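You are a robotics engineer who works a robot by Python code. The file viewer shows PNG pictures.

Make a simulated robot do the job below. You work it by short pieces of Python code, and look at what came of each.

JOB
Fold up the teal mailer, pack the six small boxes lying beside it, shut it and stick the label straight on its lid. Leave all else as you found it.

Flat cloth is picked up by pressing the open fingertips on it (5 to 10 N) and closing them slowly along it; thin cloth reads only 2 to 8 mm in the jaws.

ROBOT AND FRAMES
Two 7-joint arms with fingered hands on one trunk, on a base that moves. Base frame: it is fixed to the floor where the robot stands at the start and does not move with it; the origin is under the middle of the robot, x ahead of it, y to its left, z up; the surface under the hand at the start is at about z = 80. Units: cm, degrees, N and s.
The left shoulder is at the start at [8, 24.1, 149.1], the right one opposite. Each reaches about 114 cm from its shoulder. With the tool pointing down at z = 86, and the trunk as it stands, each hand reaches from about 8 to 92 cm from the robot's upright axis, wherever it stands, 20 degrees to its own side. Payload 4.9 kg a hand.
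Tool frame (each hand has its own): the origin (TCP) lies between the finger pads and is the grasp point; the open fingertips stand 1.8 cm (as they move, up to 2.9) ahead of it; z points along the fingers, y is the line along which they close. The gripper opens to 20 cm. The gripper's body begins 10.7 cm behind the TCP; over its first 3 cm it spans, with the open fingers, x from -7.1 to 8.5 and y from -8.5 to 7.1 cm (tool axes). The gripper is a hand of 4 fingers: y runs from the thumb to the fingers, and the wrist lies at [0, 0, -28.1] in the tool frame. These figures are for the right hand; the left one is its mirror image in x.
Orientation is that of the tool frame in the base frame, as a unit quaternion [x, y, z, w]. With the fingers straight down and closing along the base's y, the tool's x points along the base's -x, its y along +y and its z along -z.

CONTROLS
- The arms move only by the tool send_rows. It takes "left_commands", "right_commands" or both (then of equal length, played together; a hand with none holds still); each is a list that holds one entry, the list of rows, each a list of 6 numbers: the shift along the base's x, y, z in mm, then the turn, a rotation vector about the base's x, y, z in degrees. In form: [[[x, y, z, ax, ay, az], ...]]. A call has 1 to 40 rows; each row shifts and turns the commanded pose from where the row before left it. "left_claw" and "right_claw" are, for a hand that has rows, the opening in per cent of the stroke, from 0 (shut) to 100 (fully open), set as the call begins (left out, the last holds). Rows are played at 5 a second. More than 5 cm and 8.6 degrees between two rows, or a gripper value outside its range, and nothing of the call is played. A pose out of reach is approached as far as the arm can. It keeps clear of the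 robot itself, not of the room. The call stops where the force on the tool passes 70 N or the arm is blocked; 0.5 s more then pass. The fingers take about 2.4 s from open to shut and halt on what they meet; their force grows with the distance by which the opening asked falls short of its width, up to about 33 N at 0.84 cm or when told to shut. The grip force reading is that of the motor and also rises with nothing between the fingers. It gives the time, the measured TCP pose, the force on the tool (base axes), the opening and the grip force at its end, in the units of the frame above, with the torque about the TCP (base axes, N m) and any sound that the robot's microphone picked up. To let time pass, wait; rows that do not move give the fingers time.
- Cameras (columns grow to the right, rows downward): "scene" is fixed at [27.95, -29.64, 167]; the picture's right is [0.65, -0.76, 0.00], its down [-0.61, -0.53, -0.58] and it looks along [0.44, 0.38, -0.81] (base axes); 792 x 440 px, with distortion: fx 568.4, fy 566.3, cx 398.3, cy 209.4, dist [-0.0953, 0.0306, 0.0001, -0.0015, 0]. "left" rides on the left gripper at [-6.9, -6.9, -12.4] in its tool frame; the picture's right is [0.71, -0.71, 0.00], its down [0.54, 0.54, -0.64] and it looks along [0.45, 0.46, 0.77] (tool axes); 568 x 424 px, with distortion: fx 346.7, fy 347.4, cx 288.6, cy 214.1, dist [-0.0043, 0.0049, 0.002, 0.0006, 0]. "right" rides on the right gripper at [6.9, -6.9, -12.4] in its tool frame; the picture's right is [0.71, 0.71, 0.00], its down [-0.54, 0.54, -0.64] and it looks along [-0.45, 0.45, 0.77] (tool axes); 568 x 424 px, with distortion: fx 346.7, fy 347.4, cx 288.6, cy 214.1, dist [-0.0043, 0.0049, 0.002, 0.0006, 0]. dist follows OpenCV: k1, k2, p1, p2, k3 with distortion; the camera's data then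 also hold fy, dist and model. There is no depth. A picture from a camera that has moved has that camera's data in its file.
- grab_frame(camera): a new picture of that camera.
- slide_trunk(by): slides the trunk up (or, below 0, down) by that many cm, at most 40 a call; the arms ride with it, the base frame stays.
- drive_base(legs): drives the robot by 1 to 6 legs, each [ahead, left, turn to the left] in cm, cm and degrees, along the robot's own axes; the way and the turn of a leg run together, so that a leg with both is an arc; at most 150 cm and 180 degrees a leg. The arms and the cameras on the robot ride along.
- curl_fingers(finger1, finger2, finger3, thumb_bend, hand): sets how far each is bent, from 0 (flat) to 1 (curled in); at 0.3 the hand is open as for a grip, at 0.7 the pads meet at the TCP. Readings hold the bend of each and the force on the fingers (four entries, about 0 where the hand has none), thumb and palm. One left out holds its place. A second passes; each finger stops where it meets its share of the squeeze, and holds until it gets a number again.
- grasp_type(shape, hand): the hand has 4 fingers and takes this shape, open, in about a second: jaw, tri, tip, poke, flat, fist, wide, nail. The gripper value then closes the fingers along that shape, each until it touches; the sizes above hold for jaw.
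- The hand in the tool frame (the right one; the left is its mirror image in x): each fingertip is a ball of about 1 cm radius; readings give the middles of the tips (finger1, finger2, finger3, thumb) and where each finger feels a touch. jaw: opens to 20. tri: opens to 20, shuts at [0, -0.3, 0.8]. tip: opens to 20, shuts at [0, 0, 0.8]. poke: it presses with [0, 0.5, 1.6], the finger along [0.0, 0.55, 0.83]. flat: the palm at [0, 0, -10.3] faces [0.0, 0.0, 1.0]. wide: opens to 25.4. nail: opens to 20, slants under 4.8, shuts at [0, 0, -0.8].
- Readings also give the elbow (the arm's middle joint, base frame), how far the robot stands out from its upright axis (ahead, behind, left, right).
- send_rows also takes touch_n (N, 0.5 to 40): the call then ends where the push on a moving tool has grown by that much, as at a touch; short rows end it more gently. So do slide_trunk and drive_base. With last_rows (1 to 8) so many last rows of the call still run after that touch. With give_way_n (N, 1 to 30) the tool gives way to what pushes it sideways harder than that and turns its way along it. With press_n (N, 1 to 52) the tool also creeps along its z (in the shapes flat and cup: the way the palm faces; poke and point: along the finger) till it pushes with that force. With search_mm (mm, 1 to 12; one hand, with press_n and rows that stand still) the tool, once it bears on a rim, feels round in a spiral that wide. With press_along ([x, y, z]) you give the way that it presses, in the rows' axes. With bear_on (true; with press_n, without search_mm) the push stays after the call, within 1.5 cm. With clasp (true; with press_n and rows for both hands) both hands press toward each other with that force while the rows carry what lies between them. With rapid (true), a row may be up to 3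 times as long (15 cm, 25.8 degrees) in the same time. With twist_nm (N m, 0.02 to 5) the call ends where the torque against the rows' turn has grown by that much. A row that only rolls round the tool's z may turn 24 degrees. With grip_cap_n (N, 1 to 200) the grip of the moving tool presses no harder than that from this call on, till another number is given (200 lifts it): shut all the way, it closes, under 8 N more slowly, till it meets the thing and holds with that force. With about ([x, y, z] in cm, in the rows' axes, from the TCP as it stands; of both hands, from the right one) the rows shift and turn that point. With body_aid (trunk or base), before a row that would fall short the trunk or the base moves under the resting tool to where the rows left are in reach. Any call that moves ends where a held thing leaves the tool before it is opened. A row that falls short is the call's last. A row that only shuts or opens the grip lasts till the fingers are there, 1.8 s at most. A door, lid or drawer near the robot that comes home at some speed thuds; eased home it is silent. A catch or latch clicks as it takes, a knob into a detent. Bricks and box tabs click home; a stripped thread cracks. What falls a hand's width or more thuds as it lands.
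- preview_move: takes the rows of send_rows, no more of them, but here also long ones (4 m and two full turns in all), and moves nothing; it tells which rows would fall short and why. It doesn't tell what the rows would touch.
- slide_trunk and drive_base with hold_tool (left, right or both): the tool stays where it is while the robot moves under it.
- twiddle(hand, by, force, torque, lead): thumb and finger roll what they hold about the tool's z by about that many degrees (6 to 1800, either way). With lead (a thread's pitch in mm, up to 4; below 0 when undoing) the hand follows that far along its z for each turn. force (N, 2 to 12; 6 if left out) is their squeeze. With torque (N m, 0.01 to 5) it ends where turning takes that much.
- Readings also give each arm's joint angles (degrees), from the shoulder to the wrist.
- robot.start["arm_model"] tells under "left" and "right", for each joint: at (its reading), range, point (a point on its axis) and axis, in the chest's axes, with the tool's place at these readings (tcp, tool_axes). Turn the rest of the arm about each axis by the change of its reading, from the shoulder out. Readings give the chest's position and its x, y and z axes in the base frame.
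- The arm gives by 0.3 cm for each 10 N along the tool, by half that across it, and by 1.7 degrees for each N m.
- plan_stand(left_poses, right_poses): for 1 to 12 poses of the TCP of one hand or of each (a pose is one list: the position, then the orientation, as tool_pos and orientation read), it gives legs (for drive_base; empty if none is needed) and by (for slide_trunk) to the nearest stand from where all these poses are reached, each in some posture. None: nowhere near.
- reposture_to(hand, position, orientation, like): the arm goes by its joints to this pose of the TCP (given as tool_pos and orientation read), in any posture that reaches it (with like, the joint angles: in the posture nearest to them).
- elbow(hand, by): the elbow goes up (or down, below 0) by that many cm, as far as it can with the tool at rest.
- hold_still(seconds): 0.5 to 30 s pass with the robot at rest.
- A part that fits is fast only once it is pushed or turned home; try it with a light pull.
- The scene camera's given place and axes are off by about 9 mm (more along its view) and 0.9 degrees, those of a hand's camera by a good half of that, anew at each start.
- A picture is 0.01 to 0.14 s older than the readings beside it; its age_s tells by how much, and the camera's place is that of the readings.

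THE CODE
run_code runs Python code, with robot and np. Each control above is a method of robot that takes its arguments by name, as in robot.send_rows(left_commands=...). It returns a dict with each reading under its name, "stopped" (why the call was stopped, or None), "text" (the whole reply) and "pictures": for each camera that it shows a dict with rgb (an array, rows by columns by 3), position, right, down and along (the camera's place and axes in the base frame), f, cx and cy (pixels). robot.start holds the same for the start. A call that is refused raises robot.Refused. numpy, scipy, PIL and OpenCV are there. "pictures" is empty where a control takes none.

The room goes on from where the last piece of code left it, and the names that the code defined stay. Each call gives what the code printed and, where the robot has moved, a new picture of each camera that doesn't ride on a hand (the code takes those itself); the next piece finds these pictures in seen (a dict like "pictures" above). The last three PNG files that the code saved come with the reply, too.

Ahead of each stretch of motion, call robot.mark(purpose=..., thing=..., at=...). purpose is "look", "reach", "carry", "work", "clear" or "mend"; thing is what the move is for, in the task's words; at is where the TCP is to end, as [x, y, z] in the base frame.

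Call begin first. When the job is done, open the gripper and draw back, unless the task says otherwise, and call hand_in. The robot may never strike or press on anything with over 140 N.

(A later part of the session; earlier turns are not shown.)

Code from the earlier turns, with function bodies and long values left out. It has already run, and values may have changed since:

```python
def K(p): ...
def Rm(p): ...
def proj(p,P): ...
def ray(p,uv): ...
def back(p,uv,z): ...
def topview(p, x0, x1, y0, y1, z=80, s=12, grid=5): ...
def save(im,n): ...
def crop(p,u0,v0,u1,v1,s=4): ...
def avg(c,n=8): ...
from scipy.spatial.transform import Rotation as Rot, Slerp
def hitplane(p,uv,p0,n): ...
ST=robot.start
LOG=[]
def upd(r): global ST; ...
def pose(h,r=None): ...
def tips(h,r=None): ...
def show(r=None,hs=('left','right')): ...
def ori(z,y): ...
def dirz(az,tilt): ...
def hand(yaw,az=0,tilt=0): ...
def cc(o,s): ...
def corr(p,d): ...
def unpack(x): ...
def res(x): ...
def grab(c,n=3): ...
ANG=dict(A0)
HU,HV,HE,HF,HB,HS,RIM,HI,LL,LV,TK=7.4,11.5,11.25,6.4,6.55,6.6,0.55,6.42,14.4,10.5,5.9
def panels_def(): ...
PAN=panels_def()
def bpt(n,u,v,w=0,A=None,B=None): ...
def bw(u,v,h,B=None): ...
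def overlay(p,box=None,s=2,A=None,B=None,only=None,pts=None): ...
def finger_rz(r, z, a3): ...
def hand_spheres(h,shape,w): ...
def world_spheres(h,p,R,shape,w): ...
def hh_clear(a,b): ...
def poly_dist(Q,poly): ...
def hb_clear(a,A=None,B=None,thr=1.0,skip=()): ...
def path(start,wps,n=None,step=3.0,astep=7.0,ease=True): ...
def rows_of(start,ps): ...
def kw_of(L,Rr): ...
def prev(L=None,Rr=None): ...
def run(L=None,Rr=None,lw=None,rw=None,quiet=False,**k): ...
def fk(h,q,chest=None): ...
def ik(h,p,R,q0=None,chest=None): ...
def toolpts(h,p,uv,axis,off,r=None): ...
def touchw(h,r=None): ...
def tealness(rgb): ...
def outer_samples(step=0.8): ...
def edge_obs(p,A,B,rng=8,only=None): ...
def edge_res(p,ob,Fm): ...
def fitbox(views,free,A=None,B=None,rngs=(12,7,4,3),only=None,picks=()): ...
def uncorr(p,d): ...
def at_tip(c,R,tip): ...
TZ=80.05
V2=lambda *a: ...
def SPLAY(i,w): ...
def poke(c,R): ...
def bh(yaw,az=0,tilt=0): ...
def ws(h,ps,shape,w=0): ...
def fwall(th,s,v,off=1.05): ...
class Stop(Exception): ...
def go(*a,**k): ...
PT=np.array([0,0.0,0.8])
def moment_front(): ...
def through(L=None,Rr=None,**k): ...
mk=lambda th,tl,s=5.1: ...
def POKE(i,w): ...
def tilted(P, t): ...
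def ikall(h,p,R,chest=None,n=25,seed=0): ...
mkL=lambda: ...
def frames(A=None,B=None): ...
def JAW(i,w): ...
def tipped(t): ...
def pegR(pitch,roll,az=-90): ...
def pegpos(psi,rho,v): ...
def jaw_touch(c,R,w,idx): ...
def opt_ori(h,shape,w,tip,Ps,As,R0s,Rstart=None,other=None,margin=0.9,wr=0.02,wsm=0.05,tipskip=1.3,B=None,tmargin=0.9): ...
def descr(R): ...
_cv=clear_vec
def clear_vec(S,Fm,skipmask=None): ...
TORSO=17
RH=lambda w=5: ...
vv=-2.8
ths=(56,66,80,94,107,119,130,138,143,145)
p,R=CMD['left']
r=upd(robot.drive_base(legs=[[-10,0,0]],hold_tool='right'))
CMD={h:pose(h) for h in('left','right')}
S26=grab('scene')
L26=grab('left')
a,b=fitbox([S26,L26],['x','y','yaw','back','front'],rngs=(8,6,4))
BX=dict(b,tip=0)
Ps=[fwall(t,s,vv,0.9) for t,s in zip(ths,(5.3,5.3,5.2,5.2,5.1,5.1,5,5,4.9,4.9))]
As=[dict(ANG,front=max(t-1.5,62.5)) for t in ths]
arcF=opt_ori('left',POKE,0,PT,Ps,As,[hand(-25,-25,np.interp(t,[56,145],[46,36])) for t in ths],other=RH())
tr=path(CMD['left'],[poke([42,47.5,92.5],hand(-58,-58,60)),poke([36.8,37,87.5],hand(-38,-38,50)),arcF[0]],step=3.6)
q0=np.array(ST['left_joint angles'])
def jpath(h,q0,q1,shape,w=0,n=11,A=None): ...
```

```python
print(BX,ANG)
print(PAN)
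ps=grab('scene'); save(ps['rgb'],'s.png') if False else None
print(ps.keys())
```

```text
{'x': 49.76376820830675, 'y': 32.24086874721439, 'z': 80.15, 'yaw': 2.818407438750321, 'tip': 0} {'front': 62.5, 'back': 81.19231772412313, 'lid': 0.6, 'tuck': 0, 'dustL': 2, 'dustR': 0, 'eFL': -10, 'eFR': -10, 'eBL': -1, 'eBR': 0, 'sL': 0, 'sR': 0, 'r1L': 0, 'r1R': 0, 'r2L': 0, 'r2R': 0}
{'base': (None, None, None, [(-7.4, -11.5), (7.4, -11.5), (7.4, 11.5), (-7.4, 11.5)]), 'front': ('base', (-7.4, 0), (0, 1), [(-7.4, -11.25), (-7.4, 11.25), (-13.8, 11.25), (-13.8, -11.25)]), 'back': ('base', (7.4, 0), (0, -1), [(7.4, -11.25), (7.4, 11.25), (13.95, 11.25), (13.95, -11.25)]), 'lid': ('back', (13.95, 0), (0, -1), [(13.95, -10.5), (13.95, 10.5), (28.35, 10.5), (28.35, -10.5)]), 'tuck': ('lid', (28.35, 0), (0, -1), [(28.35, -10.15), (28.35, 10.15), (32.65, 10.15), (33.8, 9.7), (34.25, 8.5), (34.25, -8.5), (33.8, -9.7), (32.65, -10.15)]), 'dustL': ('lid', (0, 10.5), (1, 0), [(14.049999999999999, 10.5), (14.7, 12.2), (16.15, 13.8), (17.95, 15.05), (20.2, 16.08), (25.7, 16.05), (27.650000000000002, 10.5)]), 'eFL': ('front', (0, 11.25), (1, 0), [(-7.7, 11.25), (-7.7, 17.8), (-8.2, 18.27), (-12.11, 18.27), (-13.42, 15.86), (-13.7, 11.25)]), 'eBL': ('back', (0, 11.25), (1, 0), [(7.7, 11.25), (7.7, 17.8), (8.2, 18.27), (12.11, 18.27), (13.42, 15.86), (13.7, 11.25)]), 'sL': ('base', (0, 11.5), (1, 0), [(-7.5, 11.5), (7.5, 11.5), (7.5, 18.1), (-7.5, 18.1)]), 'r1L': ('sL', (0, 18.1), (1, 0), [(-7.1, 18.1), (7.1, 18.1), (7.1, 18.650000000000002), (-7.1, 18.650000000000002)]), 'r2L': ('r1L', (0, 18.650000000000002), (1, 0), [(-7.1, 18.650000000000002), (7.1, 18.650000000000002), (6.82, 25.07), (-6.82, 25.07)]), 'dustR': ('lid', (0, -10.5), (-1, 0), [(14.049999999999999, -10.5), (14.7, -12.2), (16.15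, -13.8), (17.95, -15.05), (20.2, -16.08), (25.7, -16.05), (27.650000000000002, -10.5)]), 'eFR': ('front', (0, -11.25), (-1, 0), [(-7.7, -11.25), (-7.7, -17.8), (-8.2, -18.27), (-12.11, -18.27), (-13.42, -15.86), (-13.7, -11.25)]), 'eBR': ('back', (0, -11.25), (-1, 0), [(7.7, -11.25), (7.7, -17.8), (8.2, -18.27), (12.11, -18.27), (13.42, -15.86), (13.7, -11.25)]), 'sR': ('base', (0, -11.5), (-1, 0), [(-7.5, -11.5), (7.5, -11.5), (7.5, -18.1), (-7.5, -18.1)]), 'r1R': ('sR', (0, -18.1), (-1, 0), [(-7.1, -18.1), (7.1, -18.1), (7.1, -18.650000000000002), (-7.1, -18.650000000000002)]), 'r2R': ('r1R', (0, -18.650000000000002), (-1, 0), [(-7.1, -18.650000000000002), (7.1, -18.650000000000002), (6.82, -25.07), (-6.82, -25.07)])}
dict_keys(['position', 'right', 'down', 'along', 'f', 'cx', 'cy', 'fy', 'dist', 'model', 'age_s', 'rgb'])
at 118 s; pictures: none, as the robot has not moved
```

```python
for c in ['scene','left','right']:
    p=grab(c); save(overlay(p,s=2),c+'.png')
print(POKE.keys() if isinstance(POKE,dict) else type(POKE), type(JAW))
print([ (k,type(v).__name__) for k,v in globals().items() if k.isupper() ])
```

```text
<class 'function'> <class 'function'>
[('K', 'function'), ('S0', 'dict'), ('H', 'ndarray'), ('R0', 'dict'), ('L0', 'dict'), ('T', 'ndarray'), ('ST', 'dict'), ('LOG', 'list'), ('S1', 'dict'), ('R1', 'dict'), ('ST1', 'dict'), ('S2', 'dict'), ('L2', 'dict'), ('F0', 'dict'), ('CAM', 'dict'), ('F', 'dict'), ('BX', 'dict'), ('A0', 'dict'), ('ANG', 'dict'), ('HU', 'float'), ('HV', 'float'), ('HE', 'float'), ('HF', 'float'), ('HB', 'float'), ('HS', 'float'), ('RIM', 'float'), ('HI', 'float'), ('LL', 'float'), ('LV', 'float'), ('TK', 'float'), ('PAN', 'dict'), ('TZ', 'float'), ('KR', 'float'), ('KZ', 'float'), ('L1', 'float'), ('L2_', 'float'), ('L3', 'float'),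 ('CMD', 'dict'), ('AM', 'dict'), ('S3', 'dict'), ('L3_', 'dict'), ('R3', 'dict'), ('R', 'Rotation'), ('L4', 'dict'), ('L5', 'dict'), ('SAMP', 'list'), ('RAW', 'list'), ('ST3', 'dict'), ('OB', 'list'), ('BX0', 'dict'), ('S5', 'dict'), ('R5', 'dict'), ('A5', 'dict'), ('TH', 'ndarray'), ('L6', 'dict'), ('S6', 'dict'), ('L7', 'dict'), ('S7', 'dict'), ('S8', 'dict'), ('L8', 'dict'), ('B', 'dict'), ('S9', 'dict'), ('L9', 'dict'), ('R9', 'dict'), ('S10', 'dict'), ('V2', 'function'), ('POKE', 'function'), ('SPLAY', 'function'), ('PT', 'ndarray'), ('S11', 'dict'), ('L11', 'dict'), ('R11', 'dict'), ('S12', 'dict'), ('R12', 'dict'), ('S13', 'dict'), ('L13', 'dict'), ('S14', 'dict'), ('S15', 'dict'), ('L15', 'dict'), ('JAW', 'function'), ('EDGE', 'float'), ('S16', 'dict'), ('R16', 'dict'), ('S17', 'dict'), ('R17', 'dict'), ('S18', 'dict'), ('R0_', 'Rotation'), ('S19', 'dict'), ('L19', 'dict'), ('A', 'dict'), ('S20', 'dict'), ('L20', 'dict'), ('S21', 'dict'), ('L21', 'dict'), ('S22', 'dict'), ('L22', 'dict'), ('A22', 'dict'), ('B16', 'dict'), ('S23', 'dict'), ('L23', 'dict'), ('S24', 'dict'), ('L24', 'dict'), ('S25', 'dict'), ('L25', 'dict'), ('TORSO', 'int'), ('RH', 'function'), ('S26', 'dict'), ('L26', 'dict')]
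at 118 s; pictures: scene.png, left.png, right.png
```

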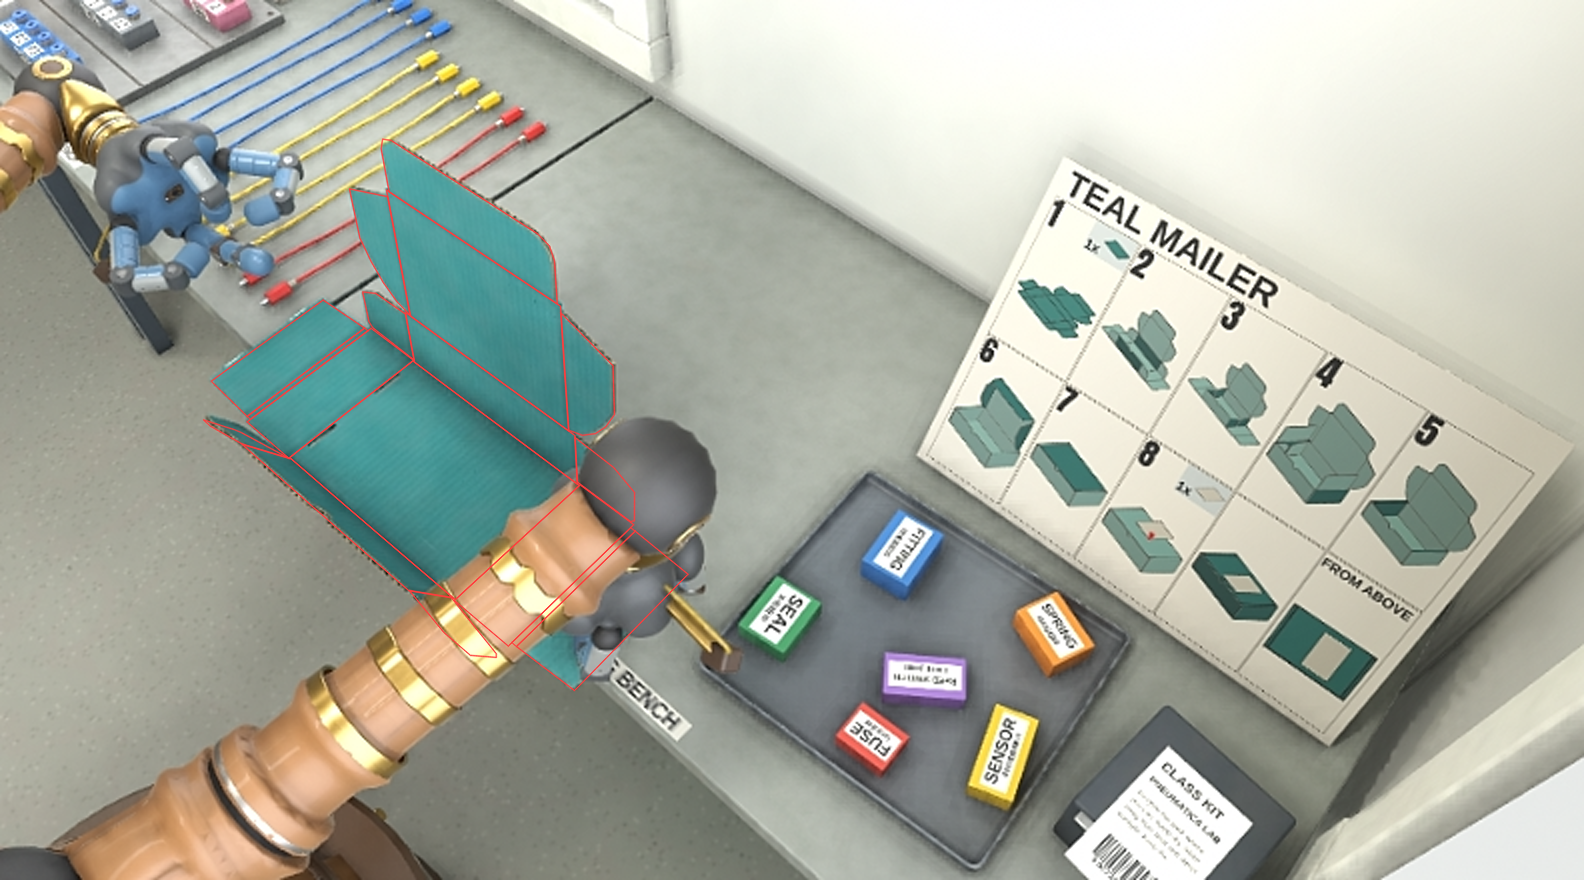

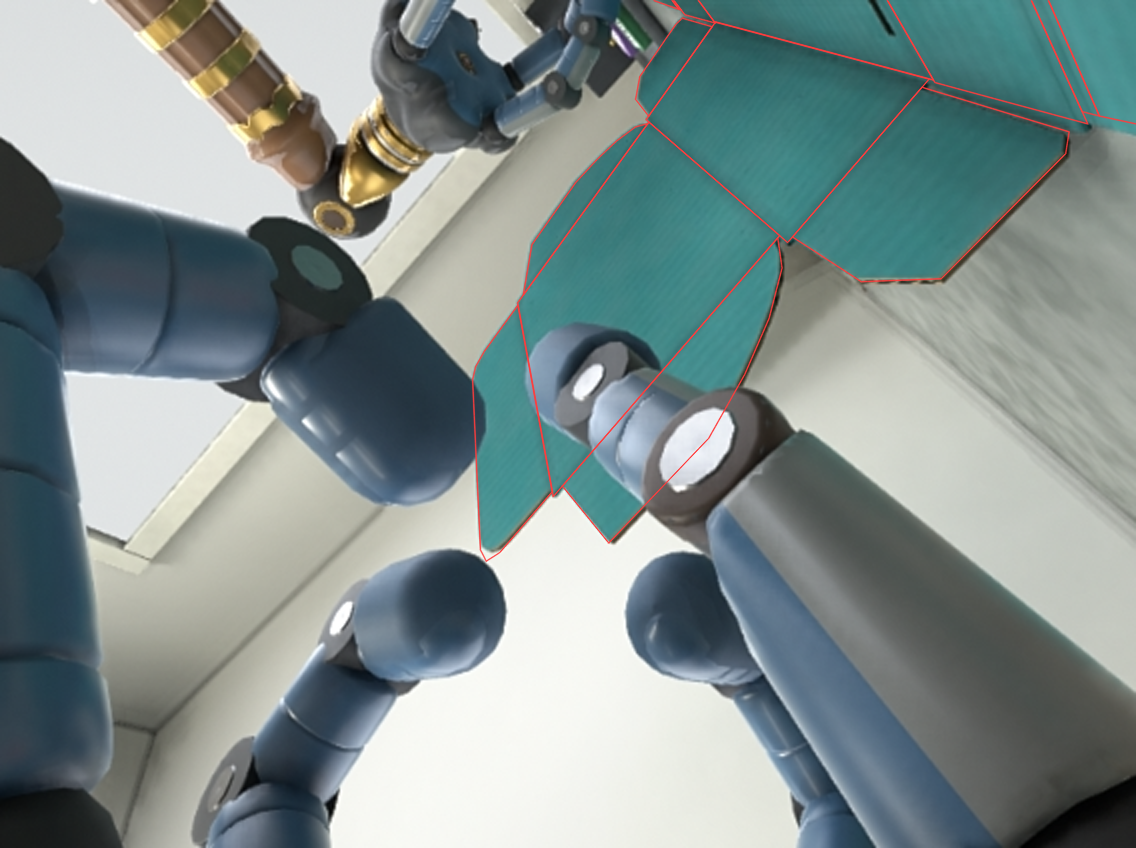

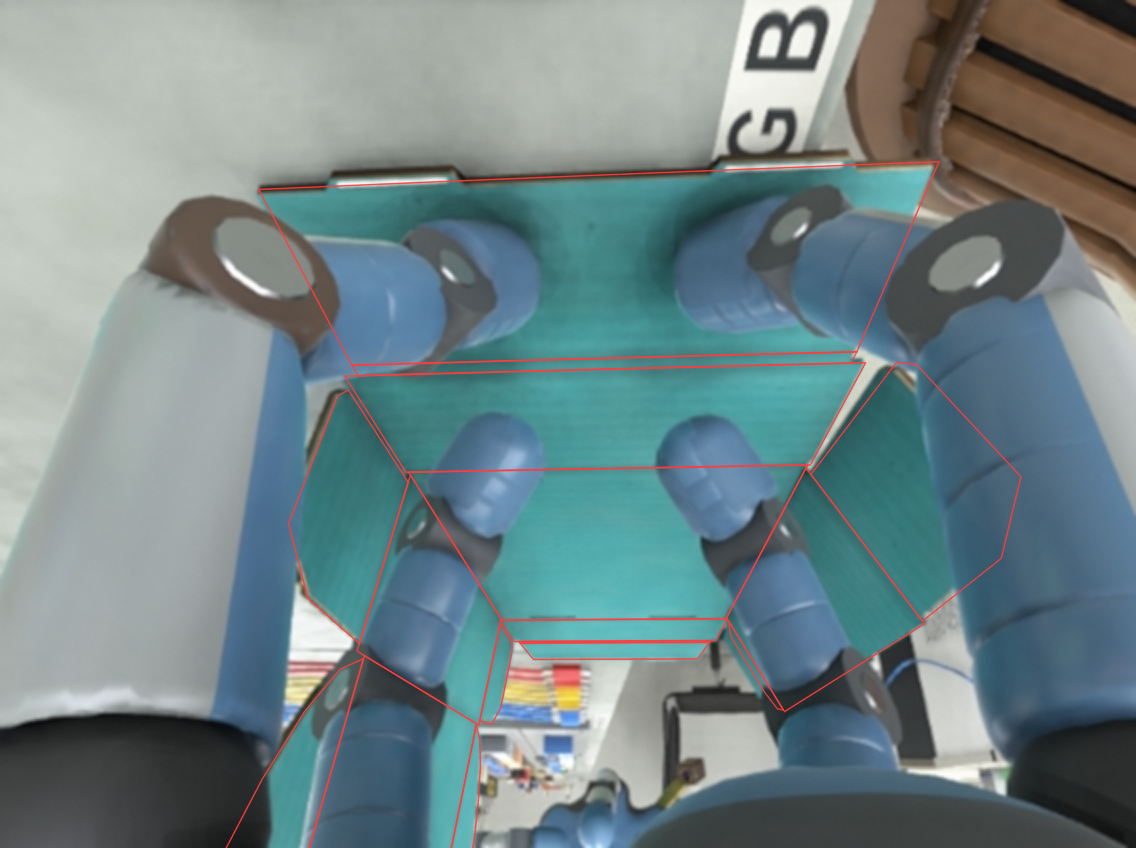

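```python
for i,r in enumerate(LOG):
    if r['clock']>60:
        p,R=pose('left',r)
        print(i,round(r['clock'],1),p.round(1),'F',r['left_wrist_force'],[ (k,r[k]) for k in r if 'mean' in k and 'left' in k],r['left_shape'],descr(R),str(r['stopped'])[:40], 'q',np.round(r['left_joint angles']).astype(int).tolist())
print(LOG[-1]['text'][:1500])
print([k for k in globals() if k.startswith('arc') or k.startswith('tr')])
```

```text
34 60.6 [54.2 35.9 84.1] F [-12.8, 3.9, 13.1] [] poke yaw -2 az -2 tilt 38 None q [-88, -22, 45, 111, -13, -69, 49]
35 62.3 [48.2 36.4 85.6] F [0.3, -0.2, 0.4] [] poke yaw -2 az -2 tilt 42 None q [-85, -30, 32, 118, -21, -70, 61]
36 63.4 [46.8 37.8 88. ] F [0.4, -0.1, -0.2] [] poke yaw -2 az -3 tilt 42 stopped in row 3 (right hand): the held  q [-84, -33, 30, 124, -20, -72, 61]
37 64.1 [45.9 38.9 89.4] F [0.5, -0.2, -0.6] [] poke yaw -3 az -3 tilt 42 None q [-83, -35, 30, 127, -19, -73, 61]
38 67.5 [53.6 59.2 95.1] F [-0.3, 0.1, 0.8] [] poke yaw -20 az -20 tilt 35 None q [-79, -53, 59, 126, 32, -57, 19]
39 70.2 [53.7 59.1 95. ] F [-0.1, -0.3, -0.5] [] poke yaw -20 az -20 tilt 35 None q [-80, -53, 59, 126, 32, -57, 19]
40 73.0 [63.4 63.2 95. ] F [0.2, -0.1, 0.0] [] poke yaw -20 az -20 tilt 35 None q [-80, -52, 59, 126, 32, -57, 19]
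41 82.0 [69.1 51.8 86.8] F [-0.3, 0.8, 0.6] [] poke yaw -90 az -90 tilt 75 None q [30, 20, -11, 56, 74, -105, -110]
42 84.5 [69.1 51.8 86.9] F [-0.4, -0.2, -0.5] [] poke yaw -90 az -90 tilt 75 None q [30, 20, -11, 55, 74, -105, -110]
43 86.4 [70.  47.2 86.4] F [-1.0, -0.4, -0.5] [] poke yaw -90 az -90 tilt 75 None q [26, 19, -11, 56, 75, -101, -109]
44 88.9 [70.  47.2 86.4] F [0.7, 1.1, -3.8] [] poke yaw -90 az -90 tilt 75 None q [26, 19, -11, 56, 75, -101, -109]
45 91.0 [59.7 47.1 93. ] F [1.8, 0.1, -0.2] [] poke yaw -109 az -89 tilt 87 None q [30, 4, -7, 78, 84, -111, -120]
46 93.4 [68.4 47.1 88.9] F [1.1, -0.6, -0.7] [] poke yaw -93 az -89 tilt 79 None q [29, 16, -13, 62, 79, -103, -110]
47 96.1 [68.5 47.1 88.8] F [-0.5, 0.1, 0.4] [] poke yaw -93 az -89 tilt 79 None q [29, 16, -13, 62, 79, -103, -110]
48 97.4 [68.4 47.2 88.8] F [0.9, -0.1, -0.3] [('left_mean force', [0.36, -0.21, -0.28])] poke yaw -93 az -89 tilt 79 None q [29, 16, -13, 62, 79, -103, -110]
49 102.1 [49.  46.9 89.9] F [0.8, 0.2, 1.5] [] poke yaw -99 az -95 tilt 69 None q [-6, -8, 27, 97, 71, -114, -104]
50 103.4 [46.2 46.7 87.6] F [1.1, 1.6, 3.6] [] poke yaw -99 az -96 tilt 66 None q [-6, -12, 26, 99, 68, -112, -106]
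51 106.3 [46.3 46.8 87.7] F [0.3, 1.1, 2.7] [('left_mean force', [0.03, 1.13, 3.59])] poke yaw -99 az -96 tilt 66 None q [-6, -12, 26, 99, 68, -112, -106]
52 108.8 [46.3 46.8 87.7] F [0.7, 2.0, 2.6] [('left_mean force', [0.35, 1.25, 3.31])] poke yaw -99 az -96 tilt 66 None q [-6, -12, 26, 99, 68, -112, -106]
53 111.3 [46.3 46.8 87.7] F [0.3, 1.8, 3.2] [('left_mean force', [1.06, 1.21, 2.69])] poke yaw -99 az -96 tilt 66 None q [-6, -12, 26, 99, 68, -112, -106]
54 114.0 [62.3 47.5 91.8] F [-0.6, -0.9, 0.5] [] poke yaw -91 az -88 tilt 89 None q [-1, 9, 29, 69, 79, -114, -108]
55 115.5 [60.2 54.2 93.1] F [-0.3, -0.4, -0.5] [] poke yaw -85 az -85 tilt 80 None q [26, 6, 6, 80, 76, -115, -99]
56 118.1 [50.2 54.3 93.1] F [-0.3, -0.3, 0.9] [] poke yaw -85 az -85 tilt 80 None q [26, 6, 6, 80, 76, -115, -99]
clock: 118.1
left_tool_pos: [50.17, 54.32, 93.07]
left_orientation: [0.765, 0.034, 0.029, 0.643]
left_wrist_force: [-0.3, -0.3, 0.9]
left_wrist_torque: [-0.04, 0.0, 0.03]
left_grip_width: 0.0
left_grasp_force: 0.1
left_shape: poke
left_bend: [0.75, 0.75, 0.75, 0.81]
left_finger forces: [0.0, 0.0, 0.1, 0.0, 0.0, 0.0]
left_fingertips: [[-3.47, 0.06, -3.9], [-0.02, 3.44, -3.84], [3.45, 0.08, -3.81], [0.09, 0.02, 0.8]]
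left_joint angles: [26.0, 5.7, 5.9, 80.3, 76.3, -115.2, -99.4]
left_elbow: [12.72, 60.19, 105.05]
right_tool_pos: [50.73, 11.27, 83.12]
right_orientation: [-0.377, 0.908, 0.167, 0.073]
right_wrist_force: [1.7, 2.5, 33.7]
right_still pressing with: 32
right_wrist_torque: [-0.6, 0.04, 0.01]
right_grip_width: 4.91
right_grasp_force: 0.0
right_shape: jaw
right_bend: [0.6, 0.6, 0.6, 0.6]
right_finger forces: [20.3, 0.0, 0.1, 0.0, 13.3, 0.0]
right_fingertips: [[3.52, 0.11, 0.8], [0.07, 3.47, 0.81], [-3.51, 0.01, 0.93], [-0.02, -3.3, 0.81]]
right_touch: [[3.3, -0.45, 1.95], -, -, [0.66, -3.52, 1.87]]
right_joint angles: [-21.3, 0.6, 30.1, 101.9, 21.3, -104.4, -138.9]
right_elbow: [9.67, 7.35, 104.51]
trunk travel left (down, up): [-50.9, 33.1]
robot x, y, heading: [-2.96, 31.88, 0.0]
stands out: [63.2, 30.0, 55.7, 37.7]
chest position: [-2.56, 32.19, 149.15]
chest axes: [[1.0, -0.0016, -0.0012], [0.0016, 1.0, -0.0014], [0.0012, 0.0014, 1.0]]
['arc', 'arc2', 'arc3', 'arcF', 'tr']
at 118 s; pictures: none, as the robot has not moved
```

```python
def chain_b(i,b):
    if b>=0.3: return JAW(i,2*(11-25*(b-0.3)-1))
    t=b/0.3; a=np.array(SPLAY(i,0)); c=np.array(JAW(i,20)); return a*(1-t)+c*t
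def CURL(bs): return lambda i,w: (POKE(i,0) if bs[i] is None else chain_b(i,bs[i]))
print(np.round(JAW(0,20),2),np.round(JAW(0,9),2),np.round(JAW(0,2),2))
Rh=bh(135,180,12)
def holdpose(uf,vc,dh=0,R=Rh,w=20): return jaw_touch(bw(uf,vc,1.13+dh),R,w,(2,3))
def tobox(P,B=None):
    B=B or BX; a=np.radians(B['yaw']); d=np.array(P,float)-[B['x'],B['y'],TZ]
    return np.stack([np.cos(a)*d[...,0]+np.sin(a)*d[...,1],-np.sin(a)*d[...,0]+np.cos(a)*d[...,1],d[...,2]],-1)
hp=holdpose(2.6,-7)
T4=np.array([[11,0,.8],[0,11,.8],[-11,0,.8],[0,-11,.8]])
print(tobox(hp[0]+hp[1].apply(T4)).round(2), hp[0])
print(hb_clear(ws('right',hp,JAW,20),thr=1.5))
print(hb_clear(ws('right',hp,CURL([.3,.53,.3,.3]),20),A=dict(ANG,front=90,back=92),thr=1.5))
for b in (.5,.52,.54,.56): print(b,tobox(hp[0]+hp[1].apply([0,11-25*(b-.3),.8])).round(2))
p0,R0_=pose('right')
wp=[(p0+[0,0,3.0],R0_),(holdpose(1.5,-14,8.0,R=bh(135,130,14))),holdpose(1.9,-8,6.5),holdpose(2.3,-7,2.5),holdpose(2.6,-7,0.4)]
trR=path((p0,R0_),wp,step=2.6,astep=6)
for k,ps in enumerate(trR):
    w=min(20,5+20/12*(k+1)); print(k,ps[0].round(1),descr(ps[1]),round(w,1),hb_clear(ws('right',ps,JAW,w),thr=1.0))
prev(None,trR)
```

```text
[[  5.2  -11.3 ]
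 [  8.86  -5.33]
 [ 11.09  -1.7 ]
 [ 11.     0.8 ]] [[  5.2  -11.3 ]
 [  8.11  -4.94]
 [  7.    -1.2 ]
 [  5.5    0.8 ]] [[  5.2  -11.3 ]
 [  5.62  -4.31]
 [  3.92  -0.81]
 [  2.     0.8 ]]
[[-12.62 -14.78   4.36]
 [-12.62   0.78   4.36]
 [  2.6    0.78   1.13]
 [  2.6  -14.78   1.13]] [45.27 25.01 83.58]
{'base:f3.2': -0.1, 'front:f2.1': 0.85, 'front:f2.2': 0.91, 'eFR:f1.1': 0.9, 'eFR:f1.2': 0.53, 'sR:f4.2': -0.1, 'table:f3.2': 0.08, 'table:f4.2': 0.08}
{'base:f3.2': -0.1, 'front:f2.1': 0.68, 'front:f2.2': 0.11, 'tuck:wrist': 0.78, 'sR:f4.2': -0.1, 'table:f3.2': 0.08, 'table:f4.2': 0.08}
0.5 [-9.16 -2.76  3.63]
0.52 [-8.81 -3.11  3.56]
0.54 [-8.47 -3.46  3.48]
0.56 [-8.12 -3.82  3.41]
0 [50.7 11.3 84.5] yaw 135 az 89 tilt 21 6.7 {}
1 [50.7 11.3 86.4] yaw 135 az 90 tilt 21 8.3 {}
2 [49.7 11.9 88. ] yaw 136 az 97 tilt 18 10.0 {}
3 [47.9 13.3 89.4] yaw 136 az 105 tilt 17 11.7 {}
4 [45.9 15.  90.5] yaw 137 az 115 tilt 15 13.3 {}
5 [44.6 16.8 91.1] yaw 138 az 127 tilt 14 15.0 {}
6 [44.4 18.8 91.1] yaw 138 az 140 tilt 13 16.7 {}
7 [44.5 21.4 90.8] yaw 138 az 157 tilt 12 18.3 {}
8 [44.6 23.5 90.3] yaw 138 az 176 tilt 12 20 {}
9 [44.7 24.5 89.1] yaw 138 az -177 tilt 12 20 {}
10 [44.9 25.  86.6] yaw 138 az -177 tilt 12 20 {}
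11 [45.1 25.  84.9] yaw 138 az -177 tilt 12 20 {'eFR:f1.2': 0.9}
12 [45.3 25.  84. ] yaw 138 az -177 tilt 12 20 {'base:f3.2': 0.3, 'front:f2.2': 0.91, 'eFR:f1.2': 0.67, 'sR:f4.2': 0.3, 'table:f3.2': 0.48, 'table:f4.2': 0.48}
every row is in reach
right fingertips at the last pose, as now bent (base frame): [[42.4, 22.5, 82.4], [42.2, 27.4, 82.4], [47.0, 27.6, 81.3], [47.1, 22.8, 81.3]]
at 118 s; pictures: scene
```

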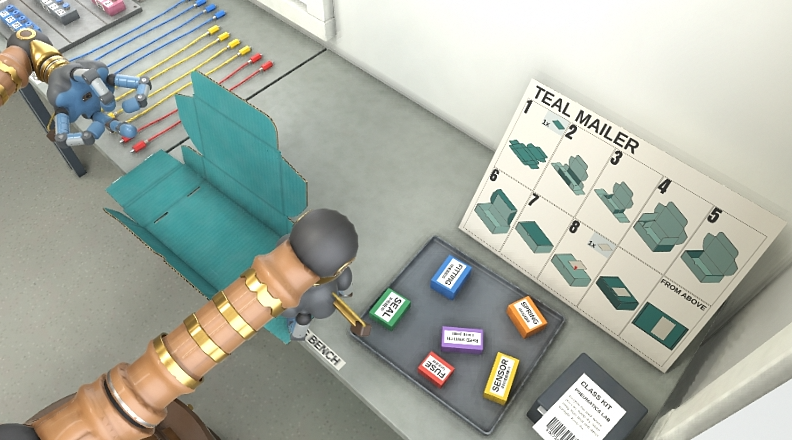

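```python
PNT=CURL([None,None,0,None]); PTIP=np.array([13.85,0,-0.95])
A1=dict(ANG,front=90)
RS=ws('right',hp,CURL([.3,.54,.3,.3]),20)[0]
def earpt(name,th,l,h,A,off=1.05):
    A=dict(A); A[name]=th; su=-1 if name[1]=='F' else 1; sv=1 if name[2]=='L' else -1
    a=bpt(name,su*HU,sv*(HE+l),-off,A=A); b=bpt(name,su*(HU+5),sv*(HE+l),-off,A=A)
    return a+(b-a)*(TZ+h-a[2])/(b[2]-a[2])
def earplan(name,ths,ls,hs,A,R0,Rstart=None,h='left',shape=None,tip=None,other=None):
    Ps=[earpt(name,t,l,hh,A) for t,l,hh in zip(ths,ls,hs)]; As=[dict(A,**{name:t}) for t in ths]
    ps=opt_ori(h,shape or PNT,0,PTIP if tip is None else tip,Ps,As,[R0]*len(Ps),Rstart,other=RS if other is None else other,margin=0.7,wr=0.02,wsm=0.12)
    return Ps,As,ps
ths=[-10,10,30,50,70,90,110,125,140,155]; ls=[5.3]*10; hs=[3,3,3,3,2.9,2.7,2.4,2.1,1.9,1.7]
q=None
for name,A,R0 in(('eFL',A1,bh(0,-90,72)),('eBL',dict(A1,eFL=85),bh(15,-75,72))):
    Ps,As,ps=earplan(name,ths,ls,hs,A,R0)
    for t,P,A_,s in zip(ths,Ps,As,ps):
        q,e=ik('left',s[0],s[1],q); S=ws('left',s,PNT)
        print(name,t,tobox(P).round(1),descr(s[1]),q.round(0),round(e,2),hb_clear(S,A_,thr=0.5),hh_clear(S,(RS,['']*len(RS)))[:2])
```

```text
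eFL -10 [-9.4 16.3  3. ] yaw 2 az -75 tilt 72 [  32.  -22.   -5.  114.   71. -104.  -14.] 0.0 {'eFL:f3.1': 0.19, 'eFL:f3.2': -0.08} (np.float64(10.73), 'f4.2')
eFL 10 [-7.5 16.7  3. ] yaw 2 az -77 tilt 72 [  32.  -18.   -5.  112.   71. -105.  -11.] 0.0 {'eFL:f3.2': -0.08} (np.float64(10.97), 'f4.2')
eFL 30 [-5.7 16.4  3. ] yaw 2 az -79 tilt 73 [  31.  -15.   -7.  109.   72. -105.   -9.] 0.0 {'eFL:f3.2': -0.08} (np.float64(10.14), 'f4.2')
eFL 50 [-4.  15.5  3. ] yaw 2 az -80 tilt 73 [  31.  -12.   -8.  107.   72. -104.   -7.] 0.0 {'eFL:f3.2': -0.08} (np.float64(8.83), 'f4.2')
eFL 70 [-2.8 14.   2.9] yaw 1 az -81 tilt 73 [  30.  -10.  -10.  105.   72. -102.   -6.] 0.0 {'eFL:f3.2': -0.08} (np.float64(7.26), 'f4.2')
eFL 90 [-2.1 12.3  2.7] yaw 1 az -82 tilt 73 [  29.   -9.  -11.  104.   72. -100.   -5.] 0.0 {'eFL:f3.2': -0.08} (np.float64(5.54), 'f4.2')
eFL 110 [-2.1 10.4  2.4] yaw 1 az -83 tilt 74 [ 28.  -9. -13. 103.  72. -99.  -5.] 0.0 {'eFL:f3.2': -0.08} (np.float64(3.83), 'f4.2')
eFL 125 [-2.5  9.1  2.1] yaw 0 az -83 tilt 74 [ 27. -10. -14. 103.  72. -98.  -5.] 0.0 {'eFL:f3.2': -0.08} (np.float64(2.77), 'f4.2')
eFL 140 [-3.2  7.9  1.9] yaw -0 az -84 tilt 74 [ 27. -11. -14. 103.  72. -97.  -5.] 0.0 {'eFL:f3.2': -0.08} (np.float64(2.08), 'f4.2')
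eFL 155 [-4.2  6.9  1.7] yaw -1 az -84 tilt 75 [ 27. -12. -15. 104.  72. -97.  -6.] 0.0 {'base:f3.2': 0.47, 'eFL:f3.1': 0.31, 'eFL:f3.2': -0.08} (np.float64(1.99), 'f4.2')
eBL -10 [ 9.8 16.3  3. ] yaw 10 az -83 tilt 75 [ 27.  11. -12.  82.  77. -98.   3.] 0.0 {'lid:f4.2': 0.04, 'dustL:f4.1': -0.45, 'dustL:f4.2': -0.97, 'eBL:f3.1': -0.7, 'eBL:f3.2': -0.6} (np.float64(14.08), 'f4.2')
eBL 10 [ 8.  16.7  3. ] yaw 1 az -89 tilt 82 [  28.   13.  -11.   75.   83. -106.   -4.] 0.0 {'eBL:f3.1': -0.01, 'eBL:f3.2': -0.08} (np.float64(14.33), 'f3.2')
eBL 30 [ 6.1 16.4  3. ] yaw 6 az -84 tilt 85 [  30.    8.  -10.   80.   85. -104.   -4.] 0.0 {'eBL:f3.2': -0.08} (np.float64(13.61), 'f3.2')
eBL 50 [ 4.4 15.5  3. ] yaw 10 az -80 tilt 88 [  31.    3.   -9.   83.   88. -102.   -5.] 0.0 {'eBL:f3.2': -0.08} (np.float64(12.48), 'f3.2')
eBL 70 [ 3.2 14.   2.9] yaw 13 az -76 tilt 91 [ 31.  -1.  -8.  86.  90. -99.  -6.] 0.0 {'eBL:f3.2': -0.08} (np.float64(11.03), 'f3.2')
eBL 90 [ 2.4 12.3  2.7] yaw 17 az -73 tilt 93 [ 31.  -4.  -9.  87.  92. -96.  -7.] 0.0 {'eBL:f3.2': -0.08} (np.float64(9.32), 'f3.2')
eBL 110 [ 2.4 10.4  2.4] yaw 20 az -70 tilt 96 [ 31.  -7. -10.  87.  95. -92.  -9.] 0.0 {'eBL:f3.2': -0.08} (np.float64(7.49), 'f3.2')
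eBL 125 [2.7 9.1 2.1] yaw 24 az -67 tilt 99 [ 32.  -8. -10.  85.  98. -89. -12.] 0.0 {'eBL:f3.2': -0.08} (np.float64(6.17), 'f3.2')
eBL 140 [3.4 7.9 1.9] yaw 31 az -70 tilt 96 [ 30.  -2. -12.  82.  96. -88.  -0.] 0.0 {'dustL:f2.1': -0.22, 'dustL:f2.2': -0.84, 'eBL:f3.2': -0.08} (np.float64(4.99), 'f3.2')
eBL 155 [4.4 6.9 1.7] yaw 28 az -69 tilt 97 [ 29.  -3. -13.  82.  97. -86.  -5.] 0.0 {'base:f3.2': 0.47, 'dustL:f2.1': -0.19, 'dustL:f2.2': -0.87, 'eBL:f3.2': -0.08} (np.float64(4.2), 'f3.2')
at 118 s; pictures: none, as the robot has not moved
```

```python
def scan(h,shape,tip,Ps,As,other,yaws,azs,tilts,w=0,top=8,jchk=True,B=None):
    S0_,lab=hand_spheres(h,shape,w); dist=np.linalg.norm(S0_[:,:3]-tip,axis=1); mask=dist<1.3
    near=np.clip((dist-1.0)/4,0.15,1); Fms=[frames(A,B) for A in As]; out=[]
    for y in yaws:
        for a in azs:
            for t in tilts:
                R=bh(y,a,t); X=R.apply(S0_[:,:3]-tip); m=9
                for P,Fm in zip(Ps,Fms):
                    S=S0_.copy(); S[:,:3]=X+P; d,dt=clear_vec(S,Fm,mask); dt[mask]=9
                    m=min(m,(np.minimum(d,dt)/near)[~mask].min())
                    if other is not None: m=min(m,((np.linalg.norm(S[:,None,:3]-other[None,:,:3],axis=2)-other[:,3]).min(1)-S[:,3]).min()-1)
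                    if m<-0.3: break
                out.append((m,y,a,t))
    out.sort(reverse=True)
    for m,y,a,t in out[:top]:
        s=''
        if jchk:
            for P in (Ps[0],Ps[-1]):
                q,e=ik(h,*at_tip(P,bh(y,a,t),tip)); s+=' %s %.1f'%(q.round(0),e)
        print('%.2f yaw %d az %d tilt %d'%(m,y,a,t),s)
    return out
A2=dict(A1,eFL=85)
import time
for grp in ([0,20,50],[70,100],[125,150]):
    t0=time.time()
    Ps=[earpt('eBL',t,5.5,np.interp(t,ths,hs),A2) for t in grp]; As=[dict(A2,eBL=t) for t in grp]
    print(grp); o=scan('left',PNT,PTIP,Ps,As,RS,range(-90,91,15),range(-150,-29,15),range(50,101,10),top=7)
    print(time.time()-t0)
```

```text
[0, 20, 50]
2.70 yaw 45 az -105 tilt 60  [   7.   37.    5.   40.   52. -102.   37.] 0.0 [   4.   27.    7.   56.   53. -106.   43.] 0.0
2.52 yaw 45 az -105 tilt 70  [ 11.  49.  -2.  11.  63. -98.  24.] 0.3 [   8.   32.    6.   43.   60. -107.   37.] 0.0
2.47 yaw 30 az -120 tilt 70  [   8.   51.   -7.   11.   61. -103.   20.] 2.6 [   6.   44.   -2.   21.   58. -108.   23.] 0.0
2.29 yaw -75 az -135 tilt 100  [  36.   57. -120.   33.  164. -115.  -76.] 5.7 [  37.   56. -123.   37.  164. -115.  -78.] 3.2
2.16 yaw 60 az -90 tilt 70  [ 11.  32.  10.  43.  61. -98.  41.] 0.0 [   9.   23.    9.   58.   64. -100.   46.] 0.0
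2.04 yaw 60 az -90 tilt 60  [  7.  29.  11.  55.  53. -97.  47.] 0.0 [  6.  21.   9.  67.  56. -99.  52.] 0.0
1.95 yaw 45 az -90 tilt 90  [  17.   38.    9.   24.   75. -106.   15.] 0.0 [  15.   25.    9.   46.   80. -107.   25.] 0.0
5.2524189949035645
[70, 100]
3.83 yaw -90 az -135 tilt 80  [  56.   37.  -84.   61.  108. -115.  -72.] 0.0 [  56.   33.  -81.   63.  105. -115.  -69.] 0.0
3.46 yaw -90 az -135 tilt 70  [  62.   31.  -81.   74.   94. -115.  -66.] 0.0 [  62.   28.  -79.   76.   92. -115.  -64.] 0.0
3.42 yaw -75 az -120 tilt 90  [  64.   27.  -77.   61.  109. -115.  -67.] 0.0 [  64.   23.  -74.   64.  105. -115.  -65.] 0.0
3.42 yaw -90 az -135 tilt 90  [  46.   46.  -99.   45.  131. -115.  -84.] 0.0 [  47.   41.  -91.   48.  124. -115.  -79.] 0.0
3.41 yaw -60 az -120 tilt 80  [  63.   22.  -68.   74.   96. -115.  -42.] 0.0 [  62.   18.  -65.   76.   93. -115.  -41.] 0.0
3.39 yaw -90 az -120 tilt 80  [  74.   22.  -78.   70.   94. -115.  -81.] 0.0 [  75.   19.  -78.   72.   91. -115.  -79.] 0.0
3.32 yaw -75 az -120 tilt 80  [  71.   22.  -75.   73.   96. -115.  -61.] 0.0 [  71.   18.  -74.   76.   92. -115.  -60.] 0.0
3.8979787826538086
[125, 150]
2.28 yaw -75 az -120 tilt 90  [  59.   21.  -68.   63.  102. -115.  -64.] 0.0 [  51.   20.  -59.   60.  100. -115.  -65.] 0.0
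1.99 yaw -75 az -120 tilt 80  [  65.   16.  -68.   75.   90. -115.  -59.] 0.0 [  54.   15.  -57.   72.   87. -115.  -60.] 0.0
1.74 yaw -90 az -135 tilt 60  [  63.   22.  -77.   85.   78. -115.  -60.] 0.0 [  55.   20.  -69.   82.   76. -115.  -61.] 0.0
1.73 yaw -45 az -105 tilt 100  [  54.   10.  -46.   65.  101. -115.  -45.] 0.0 [  37.   10.  -28.   62.   98. -115.  -46.] 0.0
1.70 yaw -45 az -105 tilt 90  [  48.    5.  -36.   76.   89. -115.  -40.] 0.0 [  17.    6.   -4.   74.   86. -115.  -41.] 0.0
1.65 yaw -75 az -120 tilt 70  [  72.   12.  -72.   85.   78. -115.  -56.] 0.0 [  57.   11.  -58.   82.   76. -115.  -57.] 0.0
1.43 yaw -45 az -105 tilt 80  [  16.    2.   -3.   86.   78. -115.  -37.] 0.0 [  15.    3.   -4.   84.   78. -112.  -38.] 0.0
3.391676425933838
at 118 s; pictures: none, as the robot has not moved
```

```python
def scan2(h,shape,tip,Ps,As,other,rolls,azs,tilts,top=6,**k):
    import io,contextlib
    o=[]
    with contextlib.redirect_stdout(io.StringIO()):
        for a in azs: o+=scan(h,shape,tip,Ps,As,other,[a+r for r in rolls],[a],tilts,top=0,**k)
    o.sort(reverse=True); n=0
    for m,y,a,t in o[:60]:
        qs=[ik(h,*at_tip(P,bh(y,a,t),tip)) for P in (Ps[0],Ps[-1])]
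        if max(abs(q[5]) for q,e in qs)>113 or max(e for q,e in qs)>0.1: continue
        print('%.2f roll %d az %d tilt %d'%(m,y-a,a,t),[q.round(0) for q,e in qs]); n+=1
        if n>=top: break
for grp in ([0,20],[50,75],[100,125],[140,155]):
    Ps=[earpt('eBL',t,5.8 if t<60 else 5.4,np.interp(t,ths,hs),A2) for t in grp]; As=[dict(A2,eBL=t) for t in grp]
    print(grp); scan2('left',PNT,PTIP,Ps,As,RS,range(20,91,10),range(-120,-49,10),range(50,101,10))
```

```text
[0, 20]
-0.04 roll 90 az -80 tilt 100 [array([  21.,   11.,    6.,   65.,   95., -106.,  -12.]), array([  22.,    8.,    6.,   69.,   96., -106.,  -11.])]
-0.30 roll 40 az -60 tilt 90 [array([ 31., -16.,  -7.,  93.,  90., -81., -63.]), array([ 32., -19.,  -7.,  95.,  90., -83., -63.])]
[50, 75]
3.02 roll 80 az -80 tilt 100 [array([  24.,    0.,    4.,   77.,   97., -106.,  -20.]), array([  23.,   -2.,    2.,   80.,   98., -104.,  -20.])]
2.78 roll 90 az -70 tilt 100 [array([ 25.,  -3.,   3.,  81.,  99., -96., -11.]), array([ 25.,  -6.,   1.,  84.,  99., -94., -11.])]
2.75 roll 70 az -80 tilt 100 [array([  24.,   -2.,    3.,   79.,   97., -107.,  -31.]), array([  24.,   -5.,    2.,   82.,   97., -105.,  -31.])]
2.74 roll 70 az -90 tilt 90 [array([  22.,    2.,    3.,   82.,   87., -112.,  -27.]), array([  22.,   -1.,    1.,   85.,   88., -110.,  -27.])]
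2.64 roll 60 az -90 tilt 90 [array([  23.,   -1.,    3.,   83.,   87., -113.,  -38.]), array([  23.,   -3.,    1.,   86.,   87., -110.,  -38.])]
2.50 roll 60 az -80 tilt 100 [array([  25.,   -5.,    3.,   80.,   97., -107.,  -42.]), array([  25.,   -7.,    1.,   83.,   97., -105.,  -42.])]
[100, 125]
1.66 roll 70 az -100 tilt 70 [array([  16.,   -1.,   -4.,   96.,   71., -110.,  -22.]), array([  15.,   -0.,   -6.,   95.,   70., -107.,  -21.])]
1.65 roll 70 az -100 tilt 80 [array([  18.,    1.,   -2.,   88.,   79., -112.,  -25.]), array([  16.,    1.,   -3.,   87.,   79., -109.,  -25.])]
1.45 roll 70 az -100 tilt 60 [array([  14.,   -2.,   -7.,  102.,   61., -107.,  -18.]), array([  13.,   -2.,   -9.,  101.,   61., -104.,  -17.])]
1.40 roll 70 az -90 tilt 100 [array([  21.,    0.,    1.,   76.,   96., -111.,  -31.]), array([  20.,   -0.,   -0.,   76.,   96., -108.,  -32.])]
1.35 roll 40 az -120 tilt 60 [array([ -90.,  -16.,   86.,   93.,   75., -110.,  -59.]), array([ -94.,  -16.,   87.,   93.,   75., -107.,  -58.])]
1.34 roll 60 az -100 tilt 60 [array([  16.,   -5.,   -7.,  103.,   61., -108.,  -30.]), array([  15.,   -4.,   -9.,  102.,   60., -105.,  -29.])]
[140, 155]
1.83 roll 60 az -100 tilt 70 [array([  15.,   -2.,   -7.,   95.,   70., -106.,  -32.]), array([  14.,   -1.,   -7.,   94.,   70., -104.,  -32.])]
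1.73 roll 60 az -100 tilt 90 [array([  17.,    2.,   -2.,   79.,   86., -112.,  -40.]), array([  16.,    3.,   -2.,   77.,   86., -110.,  -40.])]
1.67 roll 60 az -100 tilt 80 [array([  16.,   -0.,   -4.,   88.,   79., -109.,  -36.]), array([  15.,    1.,   -4.,   86.,   79., -107.,  -36.])]
1.26 roll 50 az -100 tilt 90 [array([  18.,    0.,   -2.,   79.,   85., -113.,  -52.]), array([  17.,    1.,   -2.,   77.,   86., -111.,  -52.])]
1.23 roll 50 az -100 tilt 70 [array([  16.,   -4.,   -6.,   96.,   69., -107.,  -45.]), array([  15.,   -3.,   -7.,   94.,   69., -105.,  -44.])]
1.16 roll 50 az -110 tilt 60 [array([  13.,   -1.,   -7.,   97.,   60., -113.,  -46.]), array([  12.,    0.,   -8.,   96.,   60., -111.,  -46.])]
at 118 s; pictures: none, as the robot has not moved
```

```python
robot.mark(purpose='reach',thing='left ears of the teal mailer',at=[41,45,97])
r=upd(robot.curl_fingers(hand='left',finger3=0,thumb_bend=1.0))
print(r['left_fingertips'],r['left_bend'],r['left_shape'],r['stopped'],r['right_wrist_force'])
S27=grab('scene'); L27=grab('left')
save(crop(S27,0,20,200,180,5),'a.png'); save(crop(L27,0,0,568,424,2),'b.png')
```

```text
[[-3.47, 0.06, -3.9], [-0.04, 3.35, -4.58], [5.79, -0.03, -1.93], [0.06, 2.75, -3.01]] [0.75, 0.78, 0.55, 0.92] fingers None [2.4, 2.9, 33.4]
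at 119 s; pictures: scene, a.png, b.png
```

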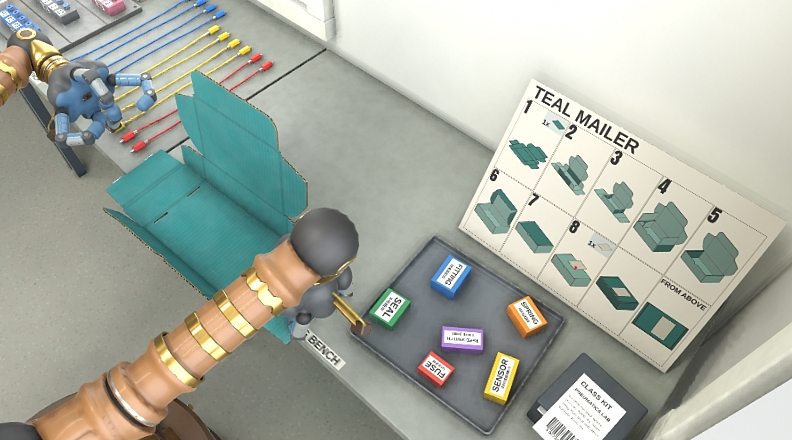

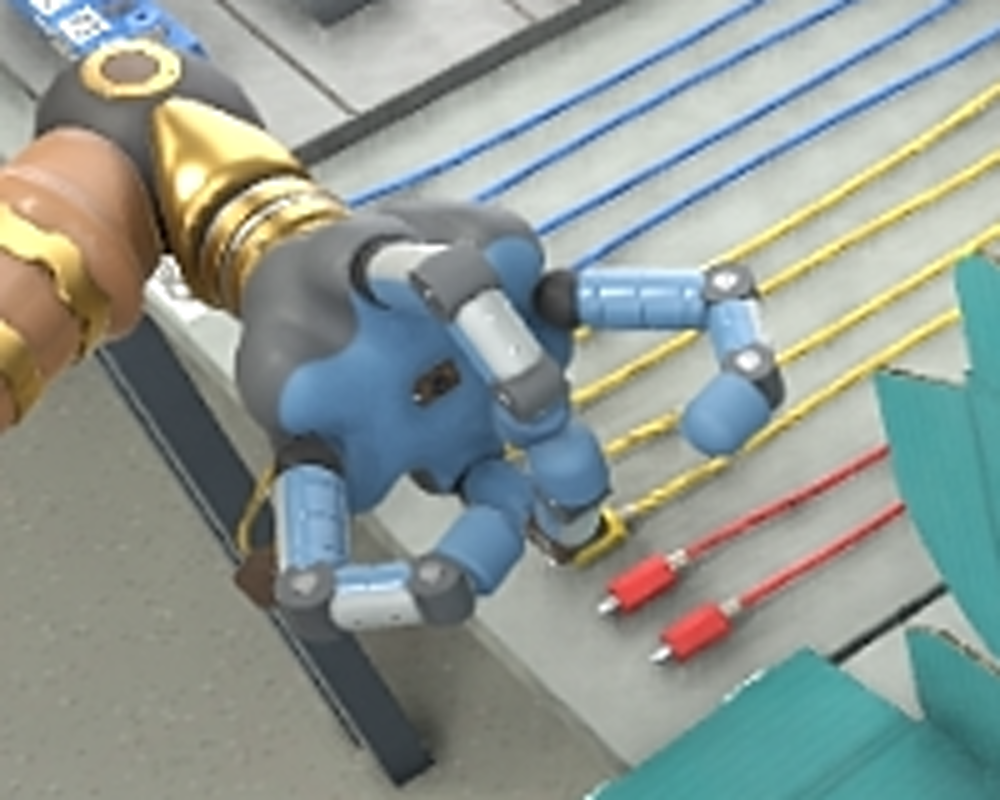

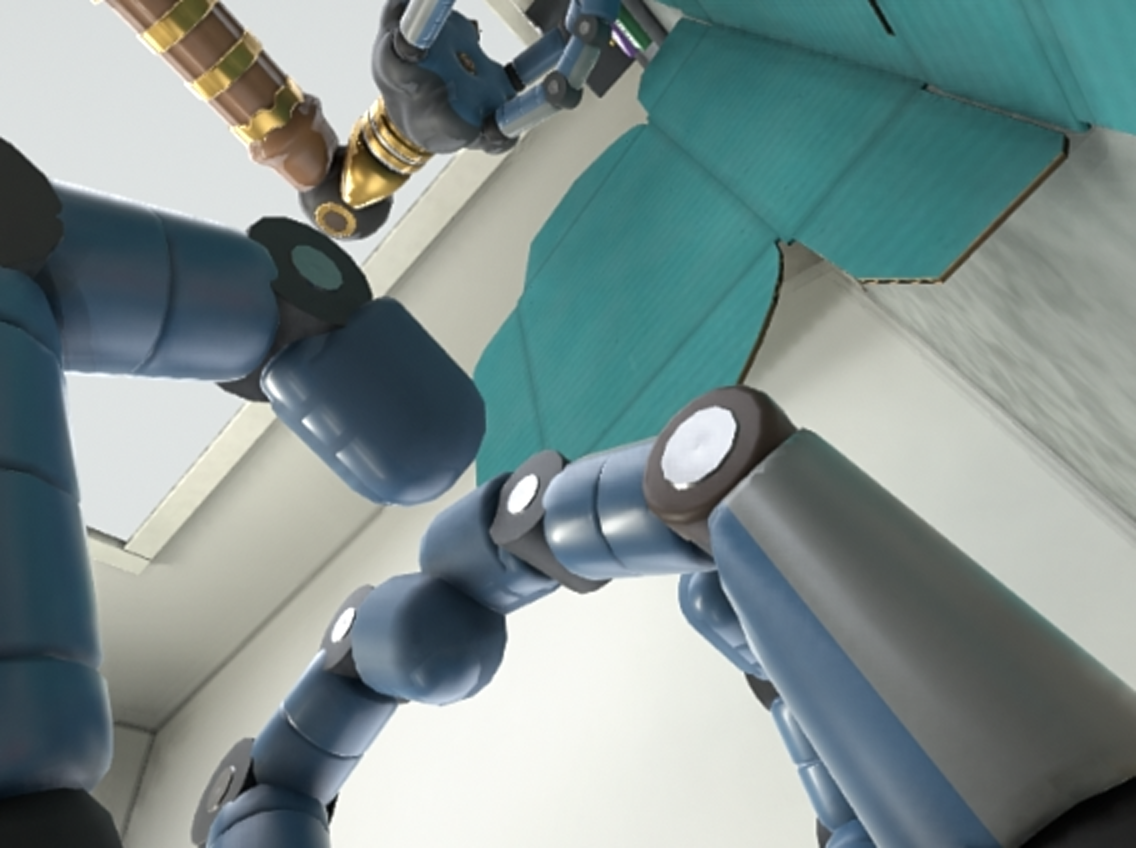

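```python
r=robot.grab_frame(camera='left'); print(r.get('clock'),r.get('left_fingertips'),r.get('left_bend'))
robot.mark(purpose='reach',thing='base of the teal mailer',at=hp[0].round(1).tolist())
CMD['right']=pose('right')
p0,R0_=pose('right')
through(None,[(p0+[0,0,1.0],R0_),(p0+[0,0,2.6],R0_)])
trR=path(CMD['right'],[holdpose(1.5,-14,8.0,R=bh(135,130,14)),holdpose(1.9,-8,6.5),holdpose(2.2,-7,2.8)],step=2.2,astep=5)
print(len(trR))
through(None,trR,rw=20)
print(ST['left_fingertips'],ST['left_bend'])
S28=grab('scene'); R28=grab('right')
save(overlay(S28,(50,50,450,380),4),'a.png'); save(overlay(R28),'b.png')
```

```text
None None None
t 121.0 stopped: None
right pos [50.53 11.18 84.28] z [-0.01  0.37 -0.93] y [-0.71  0.65  0.27] F [0.2, 1.6, 0.3] w 4.92 jaw ff [0.1, 0.1, 0.0, 0.1, 0.1, 0.0]
   q [-20.9, 0.7, 29.9, 103.7, 22.0, -106.8, -138.3] elb [9.98, 7.45, 104.4] tips [[48.02, 9.07, 82.64], [48.02, 13.7, 84.43], [53.0, 13.85, 84.32], [53.01, 9.31, 82.55]]
  + right joints allow a turn about the tool's z of [310.0, -30.0]
12
t 129.4 stopped: None
right pos [44.56 25.12 84.92] z [-0.22  0.01 -0.98] y [-0.72  0.68  0.16] F [0.4, 0.3, 0.2] w 19.93 jaw ff [0.0, 0.0, 0.0, 0.0, 0.0, 0.0]
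   q [46.6, 39.6, -101.4, 102.4, 49.5, -98.2, -76.5] elb [27.53, -9.85, 114.0] tips [[37.16, 17.0, 85.7], [36.48, 32.49, 85.93], [51.68, 33.2, 82.66], [52.31, 17.68, 82.39]]
  + right joints allow a turn about the tool's z of [270.0, -110.0]
[[-3.47, 0.06, -3.9], [0.03, 3.44, -4.63], [14.04, -0.05, -0.98], [0.07, 2.76, -3.14]] [0.75, 0.78, 0.0, 0.92]
at 129 s; pictures: scene, a.png, b.png
```

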